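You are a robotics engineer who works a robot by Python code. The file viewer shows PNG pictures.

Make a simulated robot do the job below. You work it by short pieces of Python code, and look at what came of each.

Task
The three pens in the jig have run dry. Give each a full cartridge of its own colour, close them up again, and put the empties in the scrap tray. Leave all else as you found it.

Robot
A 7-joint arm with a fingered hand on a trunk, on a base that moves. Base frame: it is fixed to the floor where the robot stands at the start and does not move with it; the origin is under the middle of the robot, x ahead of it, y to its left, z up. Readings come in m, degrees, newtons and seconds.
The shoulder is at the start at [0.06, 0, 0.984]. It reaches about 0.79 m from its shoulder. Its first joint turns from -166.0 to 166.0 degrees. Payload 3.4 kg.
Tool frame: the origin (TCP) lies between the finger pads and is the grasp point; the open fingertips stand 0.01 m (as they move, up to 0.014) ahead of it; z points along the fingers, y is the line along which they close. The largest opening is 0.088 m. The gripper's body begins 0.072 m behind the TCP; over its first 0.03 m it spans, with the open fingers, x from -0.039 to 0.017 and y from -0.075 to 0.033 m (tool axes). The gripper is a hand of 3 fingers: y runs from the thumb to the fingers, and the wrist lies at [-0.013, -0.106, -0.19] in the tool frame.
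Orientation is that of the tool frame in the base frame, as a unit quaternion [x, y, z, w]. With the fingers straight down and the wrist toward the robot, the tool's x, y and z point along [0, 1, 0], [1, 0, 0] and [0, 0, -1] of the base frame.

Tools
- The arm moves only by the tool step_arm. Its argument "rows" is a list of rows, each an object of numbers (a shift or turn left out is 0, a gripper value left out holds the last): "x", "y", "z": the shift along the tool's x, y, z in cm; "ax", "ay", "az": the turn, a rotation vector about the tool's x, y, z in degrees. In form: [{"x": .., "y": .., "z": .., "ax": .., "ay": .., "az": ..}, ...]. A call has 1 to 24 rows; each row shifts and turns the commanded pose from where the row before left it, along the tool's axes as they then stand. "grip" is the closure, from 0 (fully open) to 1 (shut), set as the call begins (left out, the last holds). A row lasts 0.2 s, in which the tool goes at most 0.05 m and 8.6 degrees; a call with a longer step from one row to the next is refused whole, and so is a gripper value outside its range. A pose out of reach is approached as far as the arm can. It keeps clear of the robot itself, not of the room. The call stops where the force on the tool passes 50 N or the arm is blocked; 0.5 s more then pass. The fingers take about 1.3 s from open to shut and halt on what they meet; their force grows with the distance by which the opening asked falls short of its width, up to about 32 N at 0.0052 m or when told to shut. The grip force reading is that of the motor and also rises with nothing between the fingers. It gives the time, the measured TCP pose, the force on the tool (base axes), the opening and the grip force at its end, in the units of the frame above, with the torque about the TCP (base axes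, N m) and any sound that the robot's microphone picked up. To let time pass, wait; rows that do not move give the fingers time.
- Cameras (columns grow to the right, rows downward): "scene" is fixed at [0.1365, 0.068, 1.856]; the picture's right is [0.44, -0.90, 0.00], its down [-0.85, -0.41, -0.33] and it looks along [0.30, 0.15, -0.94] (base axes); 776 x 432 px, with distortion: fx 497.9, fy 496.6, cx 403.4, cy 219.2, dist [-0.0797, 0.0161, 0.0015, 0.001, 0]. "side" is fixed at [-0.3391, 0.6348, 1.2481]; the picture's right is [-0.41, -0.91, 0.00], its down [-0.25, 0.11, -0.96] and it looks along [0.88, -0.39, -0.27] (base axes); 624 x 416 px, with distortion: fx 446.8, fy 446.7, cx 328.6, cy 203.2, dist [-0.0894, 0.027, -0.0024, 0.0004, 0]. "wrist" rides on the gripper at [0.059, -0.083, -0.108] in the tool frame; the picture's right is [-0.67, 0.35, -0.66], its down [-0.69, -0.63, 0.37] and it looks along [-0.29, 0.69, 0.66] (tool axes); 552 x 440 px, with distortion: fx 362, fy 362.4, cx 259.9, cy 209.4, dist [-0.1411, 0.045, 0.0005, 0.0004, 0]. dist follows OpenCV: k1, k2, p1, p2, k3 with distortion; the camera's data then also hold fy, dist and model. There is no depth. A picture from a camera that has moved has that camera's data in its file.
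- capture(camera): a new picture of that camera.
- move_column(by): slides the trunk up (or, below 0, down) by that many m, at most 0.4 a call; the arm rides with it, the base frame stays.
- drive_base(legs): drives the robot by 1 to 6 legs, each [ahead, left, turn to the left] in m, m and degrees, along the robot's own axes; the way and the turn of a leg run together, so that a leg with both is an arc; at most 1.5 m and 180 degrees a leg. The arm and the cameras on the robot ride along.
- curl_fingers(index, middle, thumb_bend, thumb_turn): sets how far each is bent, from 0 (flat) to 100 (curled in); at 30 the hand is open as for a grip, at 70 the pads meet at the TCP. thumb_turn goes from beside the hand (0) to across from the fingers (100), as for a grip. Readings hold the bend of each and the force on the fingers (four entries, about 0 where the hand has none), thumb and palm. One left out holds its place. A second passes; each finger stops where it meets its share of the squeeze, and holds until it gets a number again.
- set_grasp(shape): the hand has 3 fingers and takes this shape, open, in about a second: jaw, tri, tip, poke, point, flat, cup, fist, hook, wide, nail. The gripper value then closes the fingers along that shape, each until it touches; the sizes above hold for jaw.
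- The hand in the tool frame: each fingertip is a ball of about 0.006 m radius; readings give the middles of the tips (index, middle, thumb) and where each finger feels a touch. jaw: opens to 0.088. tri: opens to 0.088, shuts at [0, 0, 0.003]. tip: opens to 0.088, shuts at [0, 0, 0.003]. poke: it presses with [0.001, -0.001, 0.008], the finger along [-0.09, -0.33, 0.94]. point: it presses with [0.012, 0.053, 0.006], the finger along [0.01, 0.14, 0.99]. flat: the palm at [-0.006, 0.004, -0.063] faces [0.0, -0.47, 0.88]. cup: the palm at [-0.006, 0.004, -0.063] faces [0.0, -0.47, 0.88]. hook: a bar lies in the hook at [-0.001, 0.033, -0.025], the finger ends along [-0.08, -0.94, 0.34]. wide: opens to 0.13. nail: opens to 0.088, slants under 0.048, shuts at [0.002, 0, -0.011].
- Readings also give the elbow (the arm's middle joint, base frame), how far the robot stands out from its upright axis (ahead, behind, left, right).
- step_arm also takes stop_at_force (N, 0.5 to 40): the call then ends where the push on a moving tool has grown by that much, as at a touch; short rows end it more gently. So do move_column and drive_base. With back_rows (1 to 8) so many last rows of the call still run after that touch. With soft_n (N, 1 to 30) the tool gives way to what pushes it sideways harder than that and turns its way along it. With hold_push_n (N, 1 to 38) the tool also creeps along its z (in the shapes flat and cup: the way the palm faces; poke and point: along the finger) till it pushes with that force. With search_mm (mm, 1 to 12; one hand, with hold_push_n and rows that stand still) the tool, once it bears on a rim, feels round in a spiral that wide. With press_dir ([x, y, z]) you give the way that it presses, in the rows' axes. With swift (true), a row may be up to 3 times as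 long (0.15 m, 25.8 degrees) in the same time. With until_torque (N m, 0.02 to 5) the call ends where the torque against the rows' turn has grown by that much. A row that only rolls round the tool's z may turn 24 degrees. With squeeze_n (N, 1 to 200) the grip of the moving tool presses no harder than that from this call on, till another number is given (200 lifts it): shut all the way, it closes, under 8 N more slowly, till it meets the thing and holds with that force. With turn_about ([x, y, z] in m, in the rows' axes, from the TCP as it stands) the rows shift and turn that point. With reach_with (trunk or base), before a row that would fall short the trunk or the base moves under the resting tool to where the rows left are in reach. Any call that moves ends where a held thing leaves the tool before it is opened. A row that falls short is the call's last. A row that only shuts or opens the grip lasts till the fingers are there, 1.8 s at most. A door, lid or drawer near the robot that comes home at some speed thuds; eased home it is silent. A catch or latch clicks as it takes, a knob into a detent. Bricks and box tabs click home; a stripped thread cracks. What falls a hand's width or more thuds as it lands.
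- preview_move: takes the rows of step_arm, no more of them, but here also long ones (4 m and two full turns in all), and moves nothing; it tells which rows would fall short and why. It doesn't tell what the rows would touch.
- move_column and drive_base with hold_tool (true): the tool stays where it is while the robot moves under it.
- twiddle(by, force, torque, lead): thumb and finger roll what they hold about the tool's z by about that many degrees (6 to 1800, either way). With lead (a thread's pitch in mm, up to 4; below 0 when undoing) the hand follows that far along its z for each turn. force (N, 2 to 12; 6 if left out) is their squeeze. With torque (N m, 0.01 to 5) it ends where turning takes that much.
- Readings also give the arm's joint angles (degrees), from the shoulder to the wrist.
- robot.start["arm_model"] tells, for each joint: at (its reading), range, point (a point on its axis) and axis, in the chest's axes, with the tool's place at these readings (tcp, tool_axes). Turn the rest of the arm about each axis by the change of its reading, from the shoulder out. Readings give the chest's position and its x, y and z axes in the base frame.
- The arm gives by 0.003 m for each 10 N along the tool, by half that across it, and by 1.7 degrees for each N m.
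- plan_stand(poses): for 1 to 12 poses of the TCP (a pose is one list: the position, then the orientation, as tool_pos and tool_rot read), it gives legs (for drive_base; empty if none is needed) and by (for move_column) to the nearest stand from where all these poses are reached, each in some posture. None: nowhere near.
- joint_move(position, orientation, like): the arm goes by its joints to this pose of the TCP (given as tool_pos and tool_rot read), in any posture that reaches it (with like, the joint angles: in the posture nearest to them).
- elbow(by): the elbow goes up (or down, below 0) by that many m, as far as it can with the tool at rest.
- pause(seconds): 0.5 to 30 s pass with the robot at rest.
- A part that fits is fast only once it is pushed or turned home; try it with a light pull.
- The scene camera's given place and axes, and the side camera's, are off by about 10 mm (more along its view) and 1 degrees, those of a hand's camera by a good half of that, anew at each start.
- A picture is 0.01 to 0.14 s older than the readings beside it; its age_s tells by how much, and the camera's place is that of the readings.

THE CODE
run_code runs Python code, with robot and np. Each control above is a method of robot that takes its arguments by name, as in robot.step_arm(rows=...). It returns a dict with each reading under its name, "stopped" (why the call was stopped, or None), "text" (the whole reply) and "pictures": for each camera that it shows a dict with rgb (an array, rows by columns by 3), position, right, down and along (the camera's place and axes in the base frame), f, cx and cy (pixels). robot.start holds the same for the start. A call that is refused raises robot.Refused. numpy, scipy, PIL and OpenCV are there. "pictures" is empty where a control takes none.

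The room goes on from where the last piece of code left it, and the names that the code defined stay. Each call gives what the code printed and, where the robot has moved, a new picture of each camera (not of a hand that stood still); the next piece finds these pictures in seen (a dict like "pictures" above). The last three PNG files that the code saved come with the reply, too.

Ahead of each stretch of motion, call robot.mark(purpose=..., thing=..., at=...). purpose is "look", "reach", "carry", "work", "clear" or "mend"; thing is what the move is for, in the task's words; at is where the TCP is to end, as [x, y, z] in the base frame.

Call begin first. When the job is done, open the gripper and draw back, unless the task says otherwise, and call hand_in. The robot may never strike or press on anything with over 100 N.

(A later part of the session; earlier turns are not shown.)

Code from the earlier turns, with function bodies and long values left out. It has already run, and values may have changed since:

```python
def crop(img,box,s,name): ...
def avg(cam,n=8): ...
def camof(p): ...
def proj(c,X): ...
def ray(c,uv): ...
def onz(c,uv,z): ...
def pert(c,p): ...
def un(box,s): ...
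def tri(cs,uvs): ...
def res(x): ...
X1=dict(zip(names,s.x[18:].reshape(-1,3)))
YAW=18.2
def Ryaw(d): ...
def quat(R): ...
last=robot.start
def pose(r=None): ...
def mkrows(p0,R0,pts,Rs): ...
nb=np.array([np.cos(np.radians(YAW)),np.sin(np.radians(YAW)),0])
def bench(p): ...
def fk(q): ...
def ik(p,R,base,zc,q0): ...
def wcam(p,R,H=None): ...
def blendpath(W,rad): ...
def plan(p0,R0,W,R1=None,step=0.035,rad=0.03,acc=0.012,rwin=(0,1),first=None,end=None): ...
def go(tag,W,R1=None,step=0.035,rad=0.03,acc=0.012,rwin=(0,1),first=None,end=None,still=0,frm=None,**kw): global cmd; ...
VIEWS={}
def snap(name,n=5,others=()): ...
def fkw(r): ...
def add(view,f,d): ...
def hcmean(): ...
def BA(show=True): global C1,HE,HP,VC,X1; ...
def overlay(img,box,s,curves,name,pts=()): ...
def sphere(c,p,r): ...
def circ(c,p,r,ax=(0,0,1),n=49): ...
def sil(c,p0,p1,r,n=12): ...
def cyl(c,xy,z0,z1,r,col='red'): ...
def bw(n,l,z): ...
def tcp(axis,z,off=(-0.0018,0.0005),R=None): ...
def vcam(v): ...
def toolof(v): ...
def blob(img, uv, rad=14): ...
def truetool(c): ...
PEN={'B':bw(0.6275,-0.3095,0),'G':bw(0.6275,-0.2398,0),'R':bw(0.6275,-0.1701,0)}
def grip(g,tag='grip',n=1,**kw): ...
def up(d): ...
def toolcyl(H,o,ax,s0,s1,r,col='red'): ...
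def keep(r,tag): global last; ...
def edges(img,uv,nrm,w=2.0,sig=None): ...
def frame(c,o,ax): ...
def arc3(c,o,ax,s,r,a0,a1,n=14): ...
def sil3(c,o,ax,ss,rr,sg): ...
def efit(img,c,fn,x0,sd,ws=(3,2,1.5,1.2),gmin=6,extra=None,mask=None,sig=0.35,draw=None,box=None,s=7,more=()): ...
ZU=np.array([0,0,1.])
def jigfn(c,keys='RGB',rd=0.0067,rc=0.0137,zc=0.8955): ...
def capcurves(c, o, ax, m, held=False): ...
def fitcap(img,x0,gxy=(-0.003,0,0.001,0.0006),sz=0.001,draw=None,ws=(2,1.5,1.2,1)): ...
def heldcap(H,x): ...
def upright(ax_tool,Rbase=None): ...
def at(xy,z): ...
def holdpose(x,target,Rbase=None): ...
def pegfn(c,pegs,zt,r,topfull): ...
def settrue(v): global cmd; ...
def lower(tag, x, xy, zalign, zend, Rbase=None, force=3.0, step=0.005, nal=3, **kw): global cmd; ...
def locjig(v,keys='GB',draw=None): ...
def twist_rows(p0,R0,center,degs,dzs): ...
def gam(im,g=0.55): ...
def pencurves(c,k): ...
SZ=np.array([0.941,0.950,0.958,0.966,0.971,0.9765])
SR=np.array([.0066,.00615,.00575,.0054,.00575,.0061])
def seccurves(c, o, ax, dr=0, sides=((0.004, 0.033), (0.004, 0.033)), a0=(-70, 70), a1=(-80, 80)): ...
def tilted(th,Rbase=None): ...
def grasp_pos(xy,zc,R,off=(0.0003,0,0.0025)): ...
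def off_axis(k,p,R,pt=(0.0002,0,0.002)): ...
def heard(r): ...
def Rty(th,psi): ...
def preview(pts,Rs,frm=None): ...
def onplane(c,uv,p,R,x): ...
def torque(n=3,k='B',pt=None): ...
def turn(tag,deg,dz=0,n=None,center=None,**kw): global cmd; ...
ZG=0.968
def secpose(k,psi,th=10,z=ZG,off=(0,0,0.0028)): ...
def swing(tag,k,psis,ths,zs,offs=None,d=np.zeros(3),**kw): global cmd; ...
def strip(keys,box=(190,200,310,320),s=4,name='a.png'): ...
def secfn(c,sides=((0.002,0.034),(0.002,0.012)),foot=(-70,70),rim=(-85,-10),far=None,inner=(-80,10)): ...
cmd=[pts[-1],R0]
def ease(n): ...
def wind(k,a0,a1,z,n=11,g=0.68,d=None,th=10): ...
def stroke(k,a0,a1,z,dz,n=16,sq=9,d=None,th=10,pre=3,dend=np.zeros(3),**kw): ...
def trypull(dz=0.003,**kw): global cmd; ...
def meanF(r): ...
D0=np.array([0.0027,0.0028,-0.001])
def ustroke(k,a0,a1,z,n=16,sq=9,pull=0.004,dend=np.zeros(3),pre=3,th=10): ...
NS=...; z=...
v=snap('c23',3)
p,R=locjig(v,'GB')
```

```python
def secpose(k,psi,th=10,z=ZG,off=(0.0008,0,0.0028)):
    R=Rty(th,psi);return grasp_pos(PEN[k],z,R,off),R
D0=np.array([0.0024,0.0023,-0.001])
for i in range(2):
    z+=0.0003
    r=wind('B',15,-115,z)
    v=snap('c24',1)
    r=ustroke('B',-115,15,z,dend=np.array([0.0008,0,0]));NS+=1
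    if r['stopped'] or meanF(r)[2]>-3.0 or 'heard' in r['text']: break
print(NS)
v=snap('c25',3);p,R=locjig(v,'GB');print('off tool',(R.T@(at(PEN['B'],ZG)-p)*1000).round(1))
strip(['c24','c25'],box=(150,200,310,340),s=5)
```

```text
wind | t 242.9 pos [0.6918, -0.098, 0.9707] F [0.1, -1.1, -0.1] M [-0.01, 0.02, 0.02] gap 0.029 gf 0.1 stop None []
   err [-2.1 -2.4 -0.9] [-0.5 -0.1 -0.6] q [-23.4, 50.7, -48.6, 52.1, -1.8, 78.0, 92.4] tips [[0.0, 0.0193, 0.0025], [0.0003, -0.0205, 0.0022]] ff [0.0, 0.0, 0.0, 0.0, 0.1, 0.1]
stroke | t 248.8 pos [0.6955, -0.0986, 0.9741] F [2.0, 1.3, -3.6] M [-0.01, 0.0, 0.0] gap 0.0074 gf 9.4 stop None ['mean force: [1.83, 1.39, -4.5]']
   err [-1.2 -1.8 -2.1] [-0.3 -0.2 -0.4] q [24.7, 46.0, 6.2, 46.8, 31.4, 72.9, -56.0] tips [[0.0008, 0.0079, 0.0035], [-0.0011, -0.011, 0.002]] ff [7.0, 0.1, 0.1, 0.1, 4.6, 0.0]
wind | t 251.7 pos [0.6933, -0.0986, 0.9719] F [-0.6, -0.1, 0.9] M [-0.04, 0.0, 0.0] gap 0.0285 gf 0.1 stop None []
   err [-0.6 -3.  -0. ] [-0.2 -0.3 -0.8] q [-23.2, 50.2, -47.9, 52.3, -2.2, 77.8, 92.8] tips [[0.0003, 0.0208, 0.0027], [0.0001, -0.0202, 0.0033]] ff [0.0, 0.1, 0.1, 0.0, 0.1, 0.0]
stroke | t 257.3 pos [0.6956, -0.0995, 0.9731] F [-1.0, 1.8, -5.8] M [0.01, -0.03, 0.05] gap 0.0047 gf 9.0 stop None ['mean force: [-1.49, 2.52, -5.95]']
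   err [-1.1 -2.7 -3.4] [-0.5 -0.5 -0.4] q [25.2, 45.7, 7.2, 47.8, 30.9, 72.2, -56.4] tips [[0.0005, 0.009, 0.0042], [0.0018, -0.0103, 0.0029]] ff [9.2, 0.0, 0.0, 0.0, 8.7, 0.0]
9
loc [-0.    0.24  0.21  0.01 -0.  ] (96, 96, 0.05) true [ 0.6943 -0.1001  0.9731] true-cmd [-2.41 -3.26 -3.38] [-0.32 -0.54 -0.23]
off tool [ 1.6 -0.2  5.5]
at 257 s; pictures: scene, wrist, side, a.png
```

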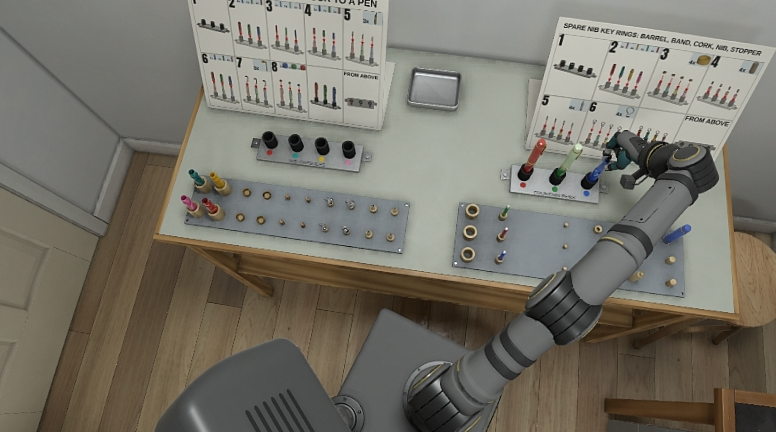

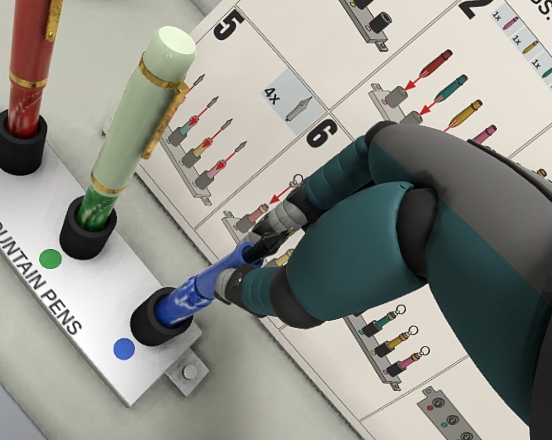

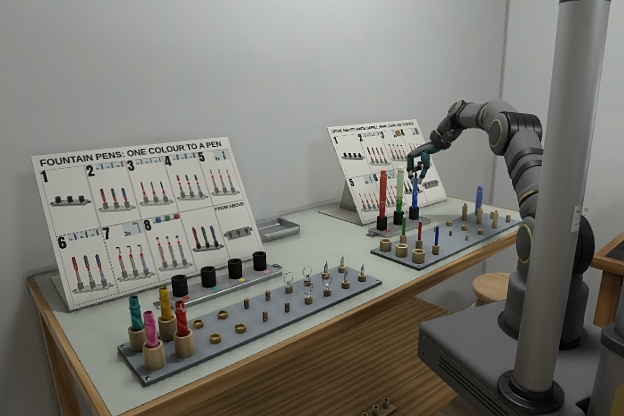

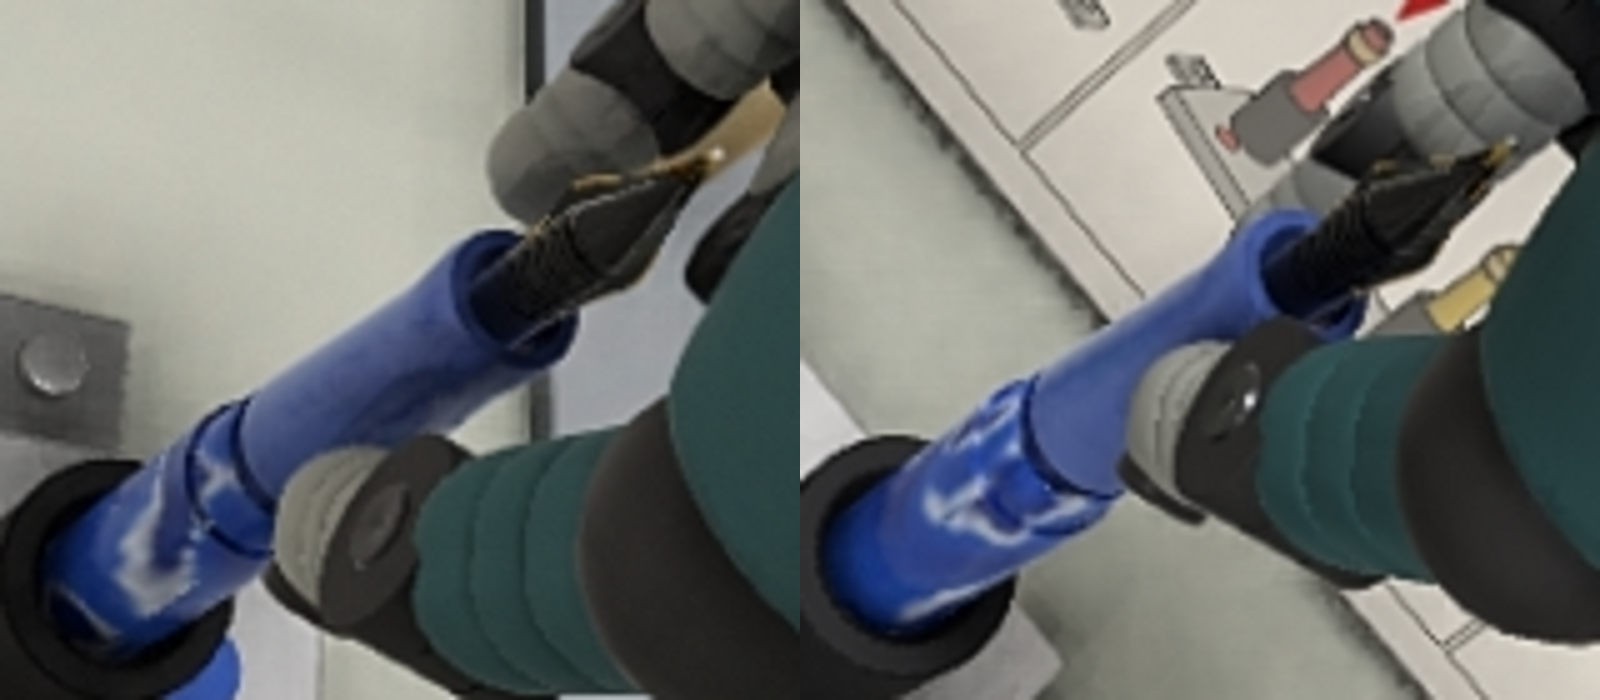

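```python
def rise(key,k='B',z0=0.9415,draw=None,**kw):
    v=VIEWS[key];c=v['true']
    f0=secfn(c,**(kw or dict(sides=((0.004,0.034),None),foot=(-75,30),far=(-130,-100),inner=(-80,-10))))
    fn=lambda x:f0(np.r_[x[:3],0,0,x[3]])
    x,err,q=efit(v['img'],c,fn,[*PEN[k][:2],z0,0],[.0003,.0003,.001,.0001],draw=draw)
    print(key,((x[:3]-at(PEN[k],0.941))*1000).round(2),round(x[3]*1000,2),(err[:3]*1000).round(2),q);return x
for key,z0 in (('c13',.9413),('c16',.9416),('c18',.942),('c21',.9423),('c23',.943),('c25',.9435)):
    rise(key,z0=z0,draw='a.png')
```

```text
c13 [-0.33 -0.36  0.18] 0.03 [0.19 0.07 0.28] (54, 54, 0.22)
c16 [-0.13 -0.62  0.5 ] 0.06 [0.2  0.06 0.28] (54, 54, 0.2)
c18 [-0.17 -0.05  0.57] 0.01 [0.19 0.07 0.28] (54, 54, 0.19)
c21 [-0.17 -0.5   1.56] 0.06 [0.19 0.06 0.28] (54, 54, 0.17)
c23 [-0.32 -0.66  2.89] 0.04 [0.19 0.06 0.28] (54, 54, 0.24)
c25 [-0.4  -0.57  3.69] 0.07 [0.18 0.06 0.27] (54, 54, 0.24)
at 257 s; pictures: a.png
```

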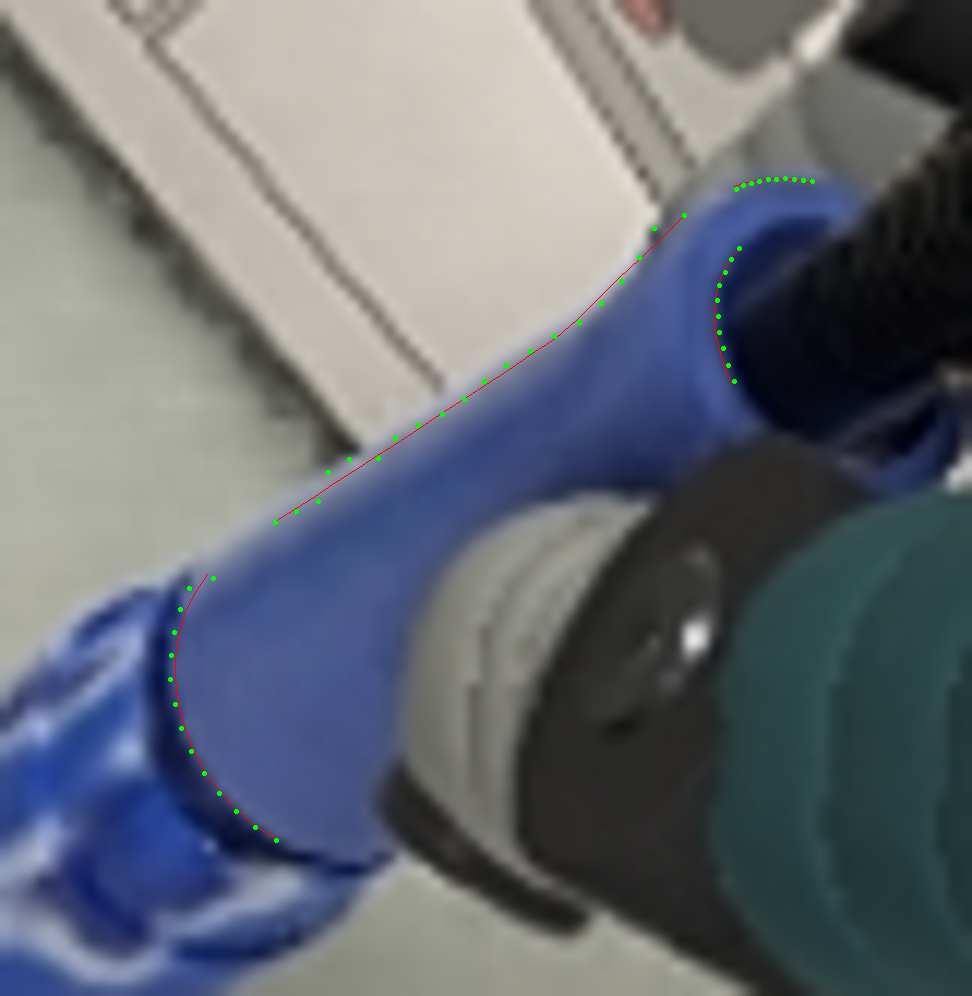

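```python
z=ZG+0.0035
for i in range(3):
    z+=0.0004
    r=wind('B',15,-115,z)
    v=snap('c26',1)
    r=ustroke('B',-115,15,z,dend=np.array([0.0008,0,0]));NS+=1
    if r['stopped'] or meanF(r)[2]>-3.0 or 'heard' in r['text']: break
print(NS)
v=snap('c27',3);p,R=locjig(v,'GB');print('off tool',(R.T@(at(PEN['B'],ZG)-p)*1000).round(1))
rise('c27',z0=0.946)
strip(['c26','c27'],box=(150,200,310,340),s=5)
```

```text
wind | t 260.2 pos [0.6927, -0.0973, 0.9724] F [0.0, 0.2, 0.0] M [0.05, 0.0, 0.0] gap 0.0284 gf 0.0 stop None []
   err [-1.2 -1.7 -1.1] [-0.3 -0.1 -0.8] q [-22.9, 50.2, -47.4, 51.9, -2.5, 78.2, 92.8] tips [[0.0001, 0.0204, 0.0027], [0.0006, -0.0211, 0.0026]] ff [0.0, 0.0, 0.1, 0.1, 0.0, 0.0]
stroke | t 265.7 pos [0.6944, -0.0992, 0.9736] F [2.5, 0.3, -6.0] M [-0.02, -0.03, -0.07] gap 0.0052 gf 9.0 stop None ['mean force: [2.42, 1.05, -5.47]']
   err [-2.3 -2.4 -4.5] [-0.3 -0.4 -0.4] q [25.2, 45.6, 7.0, 47.6, 31.0, 72.5, -56.1] tips [[0.0015, 0.0084, 0.0044], [-0.0001, -0.0104, 0.001]] ff [8.9, 0.1, 0.1, 0.1, 5.8, 0.0]
wind | t 268.6 pos [0.6917, -0.0983, 0.9718] F [-0.6, 0.4, -0.3] M [0.03, 0.02, -0.03] gap 0.0287 gf 0.1 stop None []
   err [-2.2 -2.7 -2.1] [-0.4 -0.2 -0.9] q [-22.0, 49.4, -44.8, 51.8, -5.1, 78.5, 94.0] tips [[0.0002, 0.0205, 0.003], [0.0002, -0.022, 0.0018]] ff [0.0, 0.0, 0.1, 0.0, 0.0, 0.0]
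stroke | t 274.1 pos [0.6968, -0.1006, 0.9738] F [2.9, 1.0, -4.5] M [-0.01, -0.03, -0.02] gap 0.0063 gf 8.8 stop None ['mean force: [2.14, 0.31, -3.7]']
   err [ 0.1 -3.8 -4.7] [-0.3 -0.4 -0.8] q [26.2, 45.3, 9.2, 48.3, 29.3, 71.6, -55.4] tips [[0.0015, 0.0098, 0.0046], [-0.0004, -0.01, 0.0021]] ff [8.7, 0.1, 0.0, 0.0, 6.0, 0.0]
wind | t 277.0 pos [0.691, -0.098, 0.9719] F [-0.7, -0.3, 0.3] M [0.01, 0.05, 0.01] gap 0.0291 gf 0.0 stop None []
   err [-2.9 -2.4 -2.4] [-0.3 -0.4 -0.9] q [-22.3, 49.2, -45.2, 52.4, -4.8, 78.1, 94.0] tips [[-0.0007, 0.0199, 0.0031], [-0.0009, -0.0206, 0.002]] ff [0.1, 0.0, 0.0, 0.1, 0.0, 0.1]
stroke | t 282.8 pos [0.6927, -0.1002, 0.9766] F [-0.6, 0.2, -0.7] M [-0.02, -0.01, -0.03] gap 0.0075 gf 3.4 stop None ['mean force: [0.22, 0.47, -0.01]']
   err [-4.  -3.4 -2.3] [-0.3 -0.4 -0.9] q [26.1, 45.1, 8.8, 48.1, 29.5, 71.9, -55.3] tips [[0.0012, 0.0063, 0.0039], [-0.0003, -0.0119, 0.0024]] ff [3.5, 0.1, 0.0, 0.0, 2.8, 0.0]
12
loc [ 0.4   1.25 -0.67  0.01 -0.  ] (96, 96, 0.06) true [ 0.6926 -0.1012  0.9772] true-cmd [-4.03 -4.37 -1.76] [-0.33 -0.56 -0.9 ]
off tool [1.  1.7 9.5]
c27 [-0.2  -0.02  2.05] -0.23 [0.23 0.07 0.32] (54, 54, 0.34)
at 283 s; pictures: scene, wrist, side, a.png
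```

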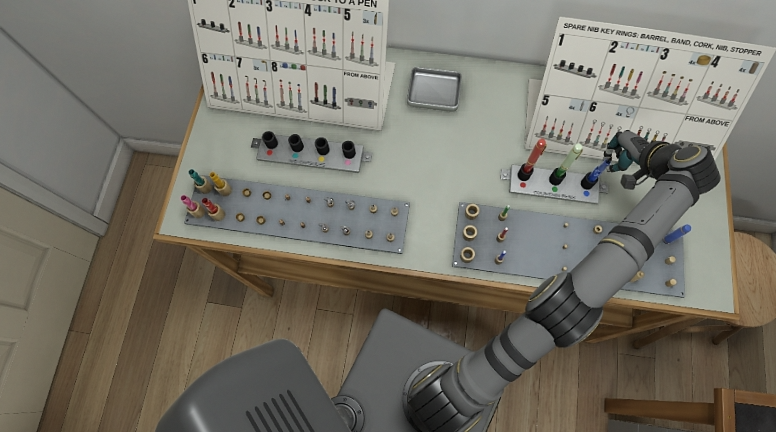

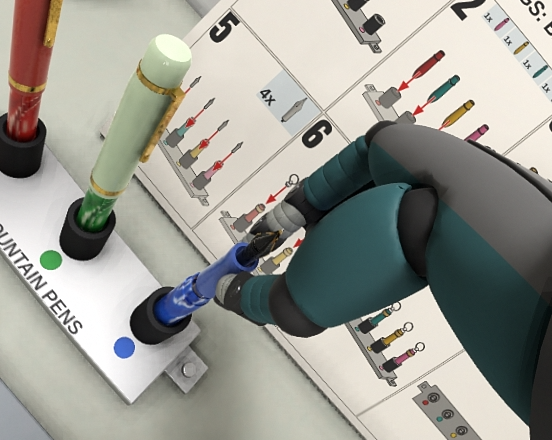

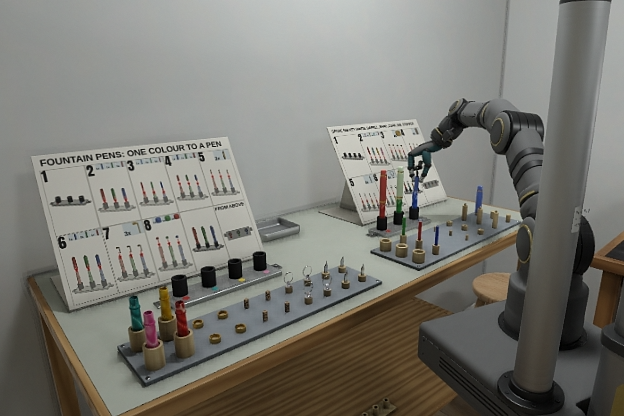

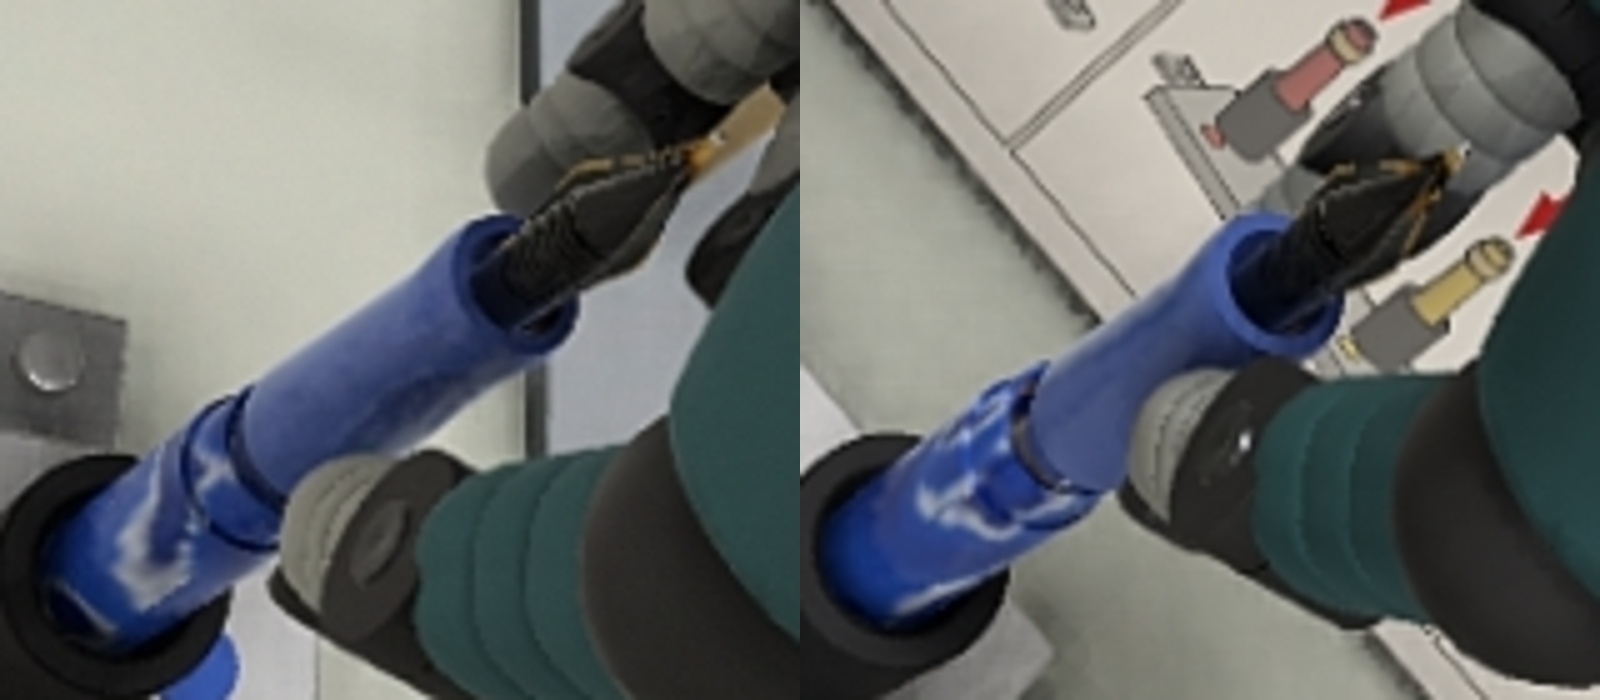

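```python
v=snap('c27',6,others=('side',));p,R=locjig(v,'GB');c=v['true']
f0=secfn(c,sides=((0.003,0.034),(0.027,0.034)),foot=(-75,30),far=(-135,-100),inner=(-80,60))
x,err,q=efit(v['img'],c,f0,[PEN['B'][0]-0.001,PEN['B'][1],0.948,-0.03,0,0],[.002,.002,.002,.05,.05,.0001],ws=(4,3,2,1.5,1.2),draw='a.png')
print(((x[:3]-at(PEN['B'],0.941))*1000).round(2),np.degrees(x[3:5]).round(2),round(x[5]*1000,2),(err[:3]*1000).round(2),q)
ax=np.array([x[3],x[4],1]);ax/=np.linalg.norm(ax)
o=R.T@(x[:3]-p);a=R.T@ax;print('in tool',(o*1000).round(1),a.round(3),'at tips',((o+a*(0.003-o[2])/a[2])*1000).round(1))
crop(v['side'],(390,150,440,225),12,'s.png')
print(last['text'])
```

```text
loc [ 0.4   1.25 -0.67  0.01 -0.  ] (96, 96, 0.06) true [ 0.6926 -0.1012  0.9772] true-cmd [-4.03 -4.37 -1.76] [-0.33 -0.56 -0.9 ]
[-2.13 -1.51  8.34] [-4.7  0.3] -0.04 [0.41 0.13 0.73] (56, 58, 0.14)
in tool [-2.1 -1.  27.8] [ 0.211 -0.061 -0.976] at tips [ 3.2 -2.5  3. ]
clock: 282.8
tool_pos: [0.6927, -0.1002, 0.9766]
tool_rot: [0.481, 0.873, 0.041, -0.072]
wrist_force: [-0.6, 0.2, -0.7]
mean force: [0.22, 0.47, -0.01]
moment: [-0.02, -0.01, -0.03]
finger_gap: 0.0075
grasp_force: 3.4
shape: tip
bend: [68.0, 99.0, 64.0, 100.0]
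finger forces: [3.5, 0.1, 0.0, 0.0, 2.8, 0.0]
fingertips: [[0.0012, 0.0063, 0.0039], [-0.0062, -0.0038, -0.0469], [-0.0003, -0.0119, 0.0024]]
touch: [[0.0018, 0.0043, 0.0043], -, [0.002, -0.0079, 0.0021]]
joint angles: [26.1, 45.1, 8.8, 48.1, 29.5, 71.9, -55.3]
elbow: [0.3347, -0.0869, 1.1435]
joints allow a turn about the tool's z of: [110.0, -10.0]
trunk travel left (down, up): [-0.456, 0.134]
robot x, y, heading: [0.0863, 0.0006, 0.1]
stands out: [0.655, 0.246, 0.238, 0.254]
chest position: [0.084, -0.0003, 0.9825]
chest axes: [[1.0, 0.0017, -0.0001], [-0.0017, 1.0, -0.0002], [0.0001, 0.0002, 1.0]]
at 283 s; pictures: a.png, s.png
```

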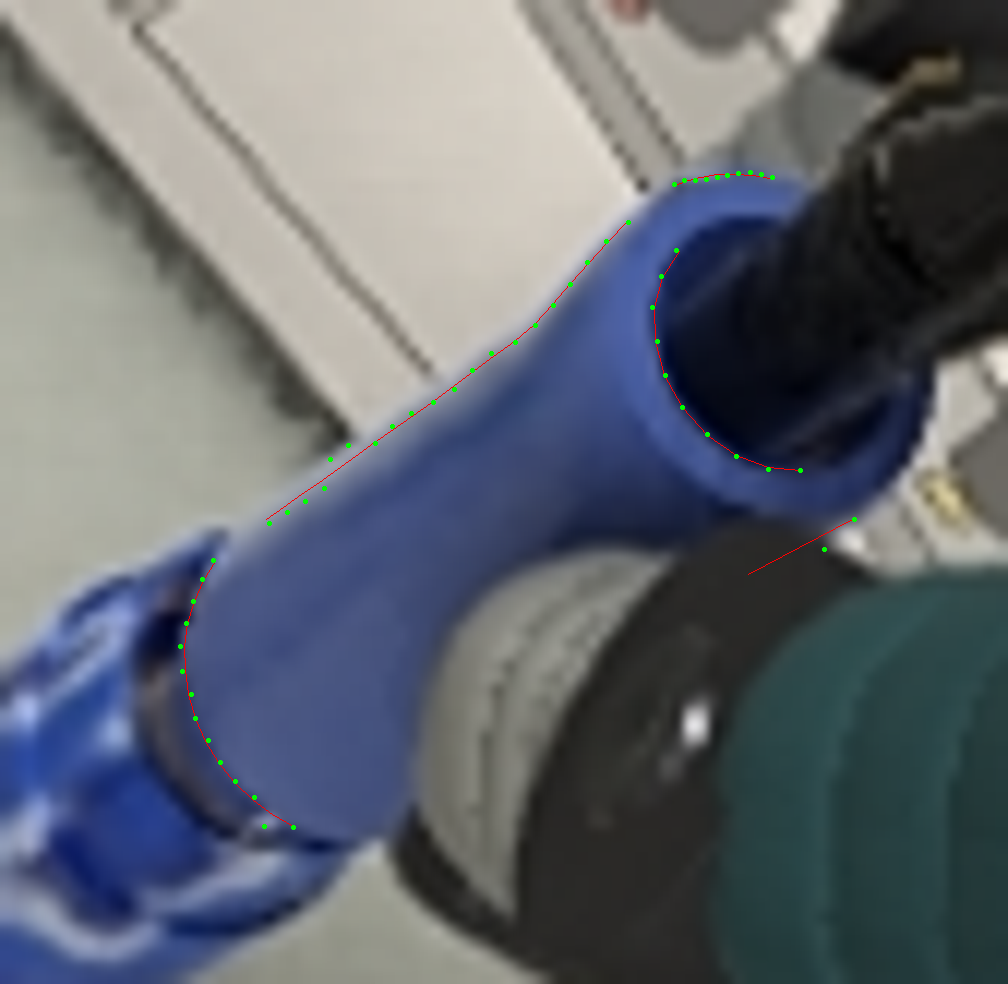

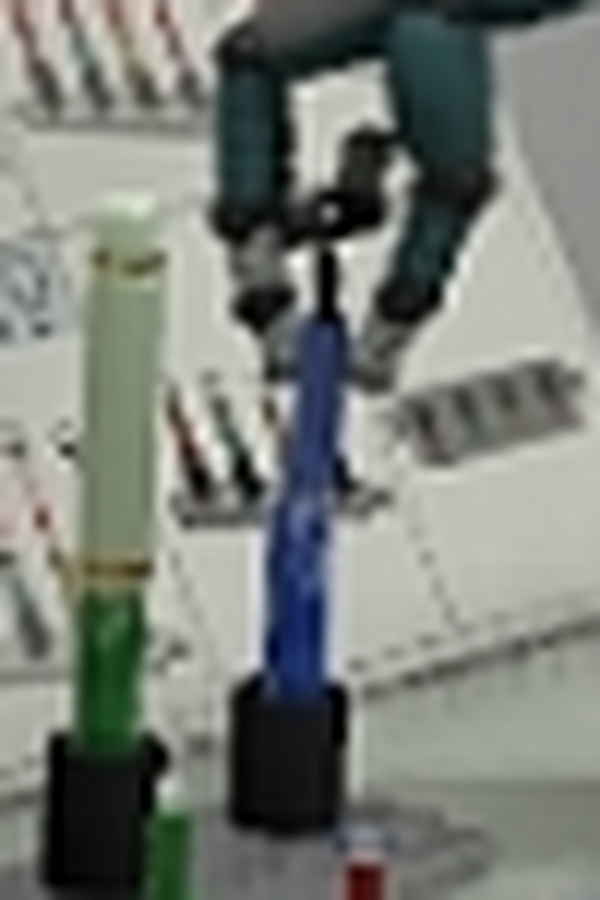

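```python
p,R=truetool(v['true']);cmd=[p,R]
p1=p+[0.003,0.0013,0.004];p2=p1+[0,0,0.030]
robot.mark(purpose='carry',thing='blue pen section',at=(X1['pin0']+[0,0,0.02]).round(4).tolist())
pts=[p+[0.0018,0.0008,0.001],p1,p1+[0,0,0.005],p1+[0,0,0.012],p1+[0,0,0.021],p2]
r=keep(robot.step_arm(rows=mkrows(p,R,pts,[R]*len(pts))),'lift');cmd=[p2,R];print(r['finger forces'],r['fingertips'])
v=snap('c28',6,others=('side',));p,R=locjig(v,'GB')
crop(v['img'],(140,190,320,370),6,'a.png')
crop(v['side'],(390,135,440,225),11,'s.png')
```

```text
lift | t 284.5 pos [0.6966, -0.0981, 1.0097] F [0.6, 0.3, -0.3] M [-0.02, 0.0, 0.03] gap 0.0075 gf 4.1 stop None []
[3.1, 0.0, 0.1, 0.1, 3.4, 0.0] [[0.0007, 0.0067, 0.0027], [-0.0062, -0.0038, -0.0469], [0.0016, -0.0117, 0.0021]]
loc [ 1.15  0.47  0.43 -0.   -0.03] (96, 96, 0.07) true [ 0.6957 -0.1003  1.0097] true-cmd [ 0.09 -0.39 -1.46] [-0.09  0.03  0.  ]
at 285 s; pictures: scene, wrist, side, a.png, s.png
```

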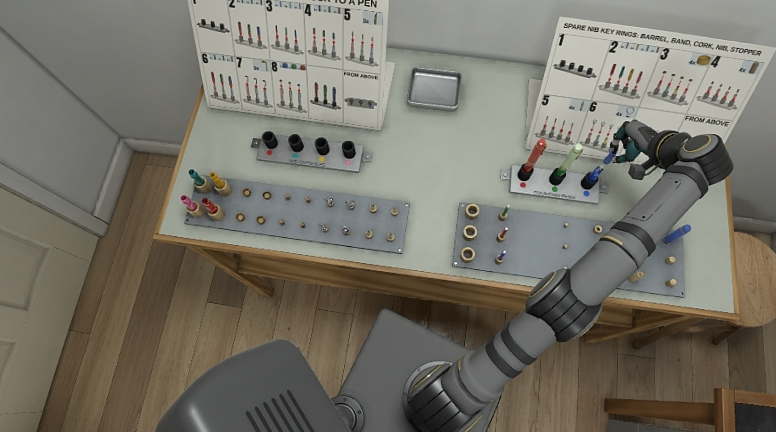

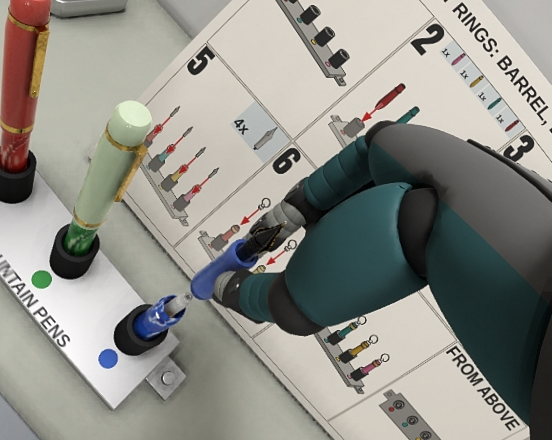

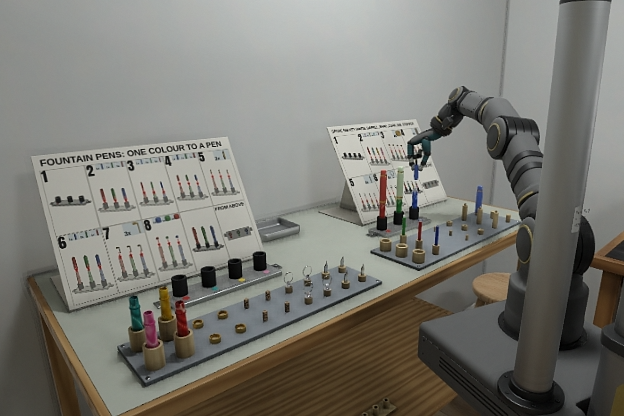

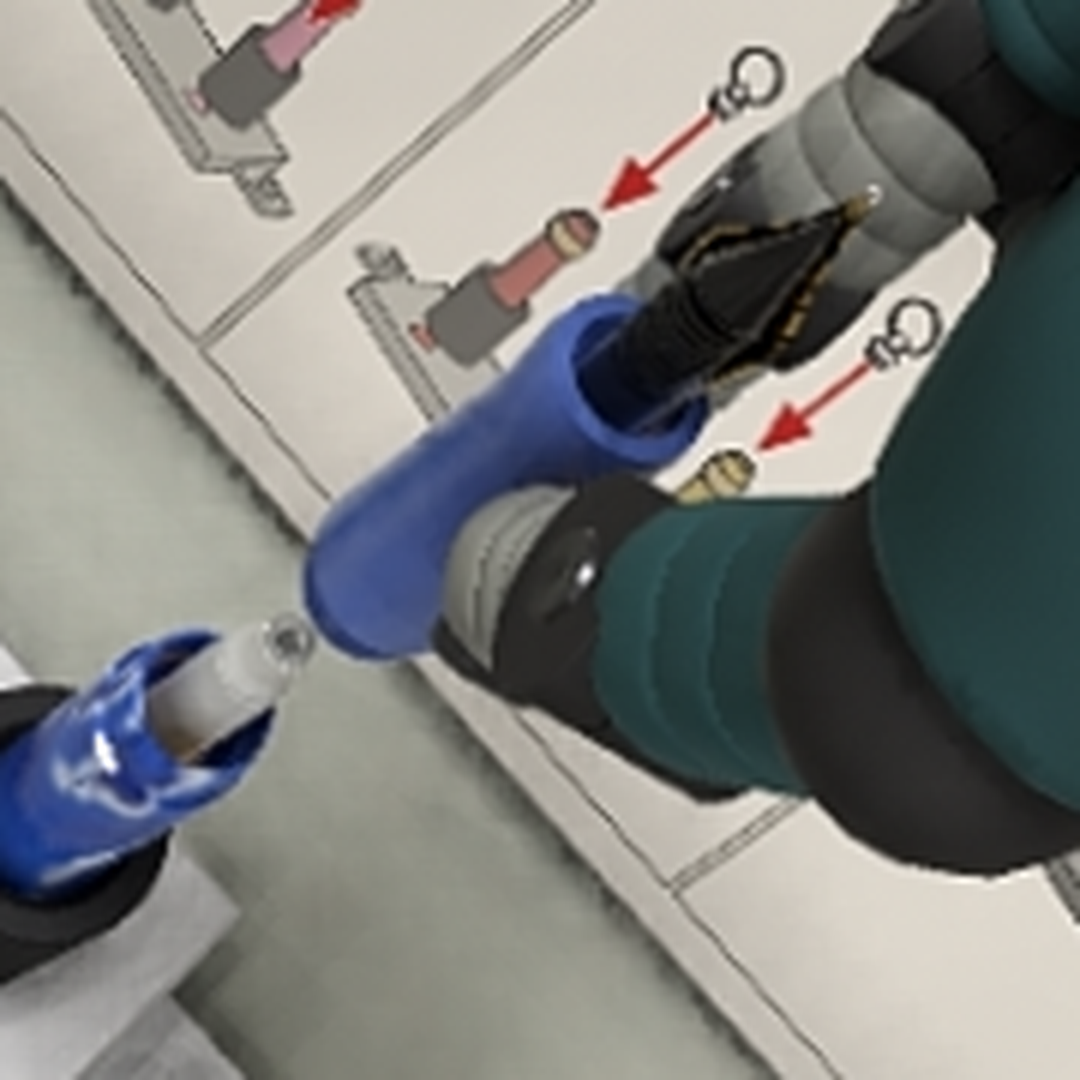

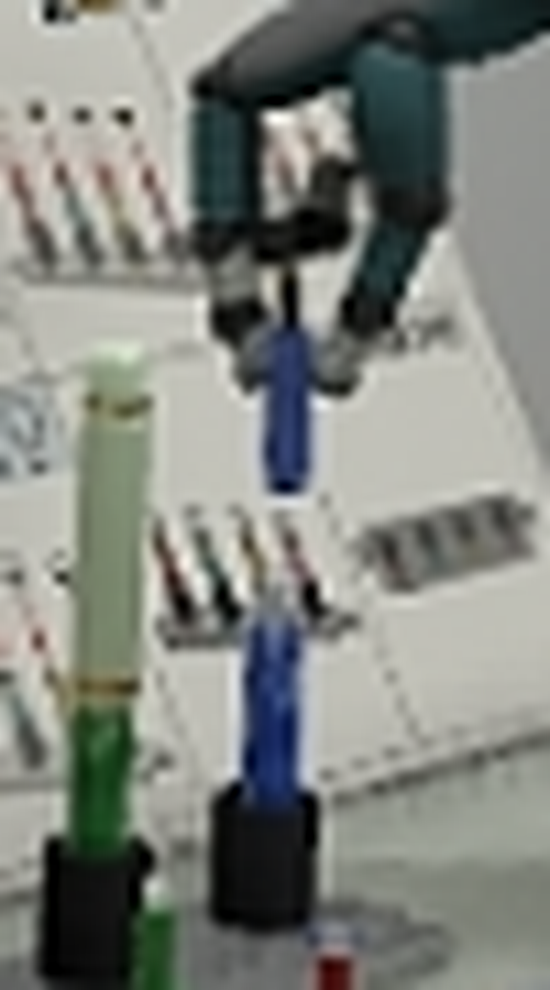

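```python
def heldsec(x,spig=True,sides=((0.003,0.034),None),inner=(-80,50),far=(-135,-100)):
    o=x[:3];ax=np.array([x[3],x[4],-1.]);c=HE
    out=[arc3(c,o,ax,0,.0066,-75,40),arc3(c,o,ax,0.0357,.0042,*inner,n=12),arc3(c,o,ax,0.0352,.0060,*far,n=8),arc3(c,o,ax,0.0352,.0060,85,120,n=6)]
    for sg,sd in zip((-1,1),sides):
        if sd is None: continue
        ss=np.linspace(sd[0],sd[1],max(3,int((sd[1]-sd[0])/0.0015)));out.append(sil3(c,o,ax,ss,np.interp(ss,SZ-0.941,SR)+x[5],sg))
    if spig: out.append(arc3(c,o,ax,-x[6],0.0052,-45,35,n=10))
    return out
def fitsec(img,x0,gy=None,draw=None,ws=(3,2,1.5,1.2),**kw):
    def extra(x):
        s=x[2]-0.003;return [] if gy is None else [(x[1]+x[4]*s-gy)/0.0007]
    x,err,q=efit(img,HE,lambda x:heldsec(x,**kw),x0,[.002,.002,.002,.06,.06,.0001,.001],ws=ws,extra=extra,draw=draw)
    s=x[2]-0.003
    print('foot',(x[:3]*1000).round(2),'+-',(err[:3]*1000).round(2),'tilt deg',np.degrees(np.arctan(x[3:5])).round(2),'+-',np.degrees(err[3:5]).round(2),'at grip',((x[:2]+x[3:5]*s)*1000).round(2),(x[5:]*1000).round(2),q)
    return x
xs=fitsec(v['img'],[-0.002,-0.001,0.028,0.21,-0.04,0,0.0055],draw='a.png')
c=v['true']
def cartfn(c,ztop0=None):
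    def fn(x):
        o=np.r_[x[:2],0];ax=ZU
        return [sil3(c,o,ax,np.linspace(0.9435,x[2]-0.007,6),x[3],-1),sil3(c,o,ax,np.linspace(0.9435,x[2]-0.007,6),x[3],1),arc3(c,o,ax,x[2],x[4],0,345,16)]
    return fn
cv=[(circ(c,at(PEN['B'],0.941),.0066),'red'),(circ(c,at(PEN['B'],0.941),.0055),'yellow'),(circ(c,at(PEN['B'],0.953),.0036),'lime'),(circ(c,at(PEN['B'],0.958),.002),'cyan')]
overlay(v['img'],(150,280,205,335),18,cv,'b.png')
```

```text
foot [-0.55 -2.88 27.97] +- [0.2  0.29 0.51] tilt deg [11.07  1.53] +- [0.14 0.25] at grip [ 4.34 -2.21] [-0.01  5.11] (70, 70, 0.13)
at 285 s; pictures: a.png, b.png
```

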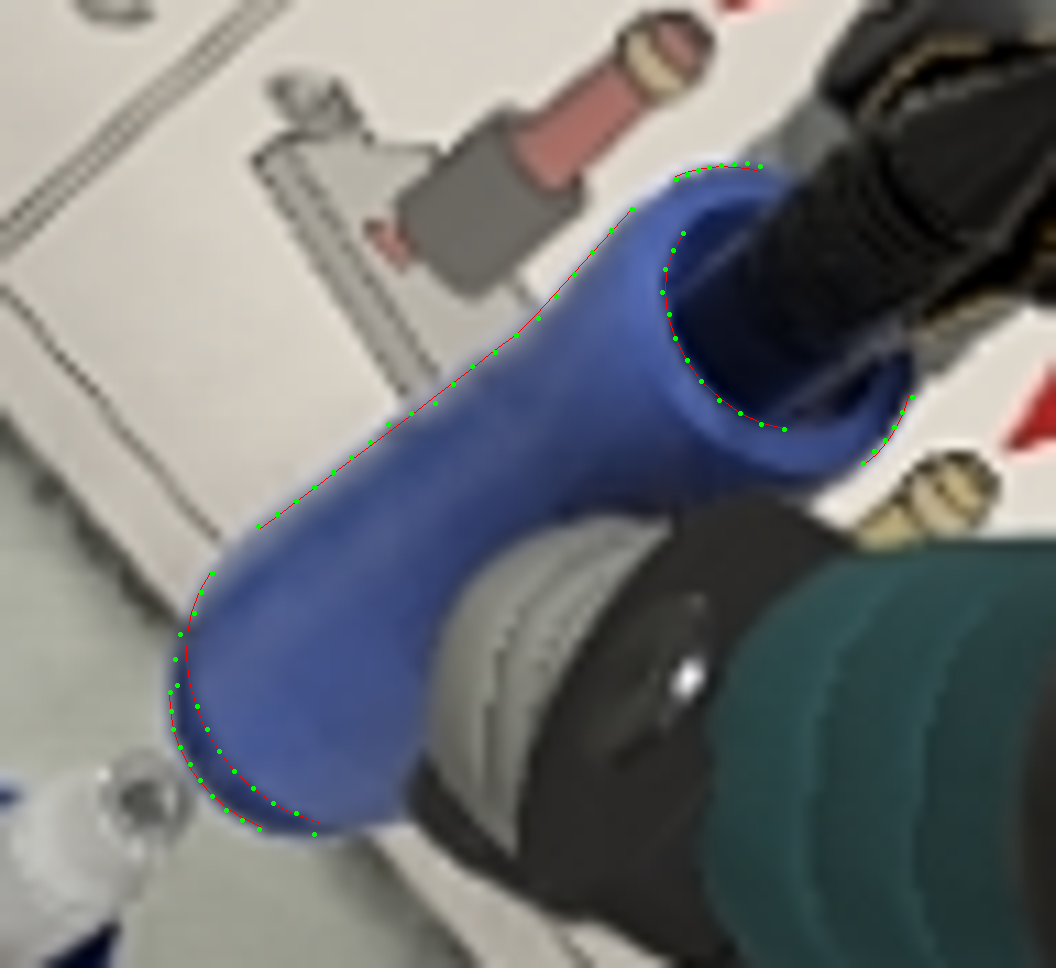

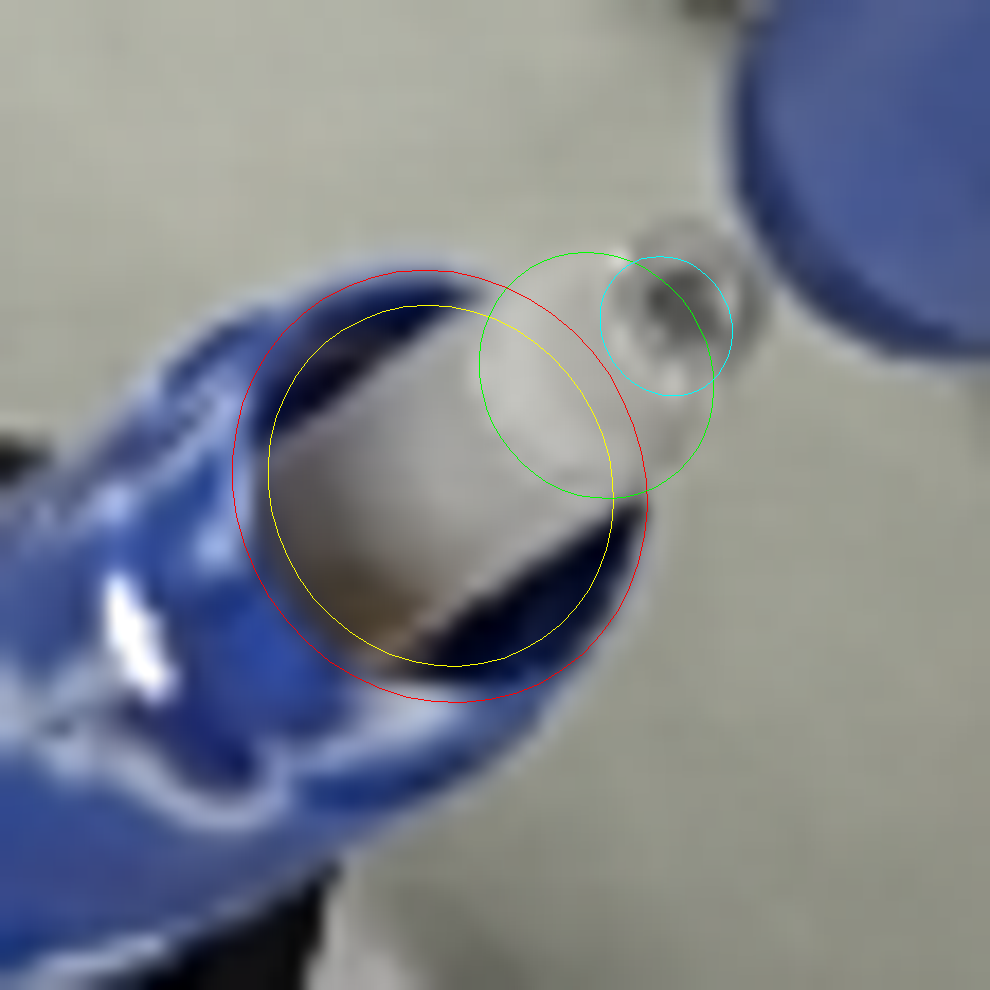

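```python
SP=0.0053
def endx(x):
    ax=np.array([x[3],x[4],-1.]);ax/=np.linalg.norm(ax);y=x.copy();y[:3]=x[:3]-SP*ax;return y
print(X1['pin0'],X1['pin1'],X1['pin2'])
ph,Rh=holdpose(endx(xs),at(X1['pin0'],0.8715+0.009),Ryaw(YAW-5))
robot.mark(purpose='carry',thing='blue pen section',at=(ph-[0,0,0.021]).round(4).tolist())
r=go('toPin',[np.r_[ph[:2]+0.012*nb[:2],0.985],ph],Rh,step=0.035,rad=0.05,acc=0.008,end=0.005)
print(r['finger forces'],r['fingertips'])
v=snap('c29',5)
xs=fitsec(v['img'],xs,gy=-0.0022,draw='a.png')
crop(v['img'],(100,190,320,410),5,'b.png')
```

```text
[ 0.5798 -0.0888  0.8715] [ 0.5345 -0.1039  0.8715] [ 0.489  -0.1188  0.8715]
toPin | t 286.6 pos [0.5858, -0.0906, 0.9322] F [-0.2, 0.1, -0.7] M [-0.01, 0.02, -0.05] gap 0.0002 gf 1.9 stop stopped in row 9: the held thing left the tool; the commanded pose is now the measured one []
   rows 9 err mm [ 2.8  2.4 18.8] rot err [-0.09  0.25  2.26] q [34.0, 13.9, 9.3, 103.9, 42.7, 45.8, -63.2]
[0.1, 0.0, 0.1, 0.0, 0.0, 0.0] [[0.0011, 0.0049, 0.0039], [-0.0074, -0.0029, -0.0399], [0.0002, -0.0076, 0.0031]]
foot [ 2.71 -0.26 28.95] +- [0.33 0.34 0.6 ] tilt deg [ 5.52 -2.41] +- [0.42 0.3 ] at grip [ 5.22 -1.35] [0.  2.9] (41, 70, 0.29)
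at 289 s; pictures: scene, wrist, side, a.png, b.png
```

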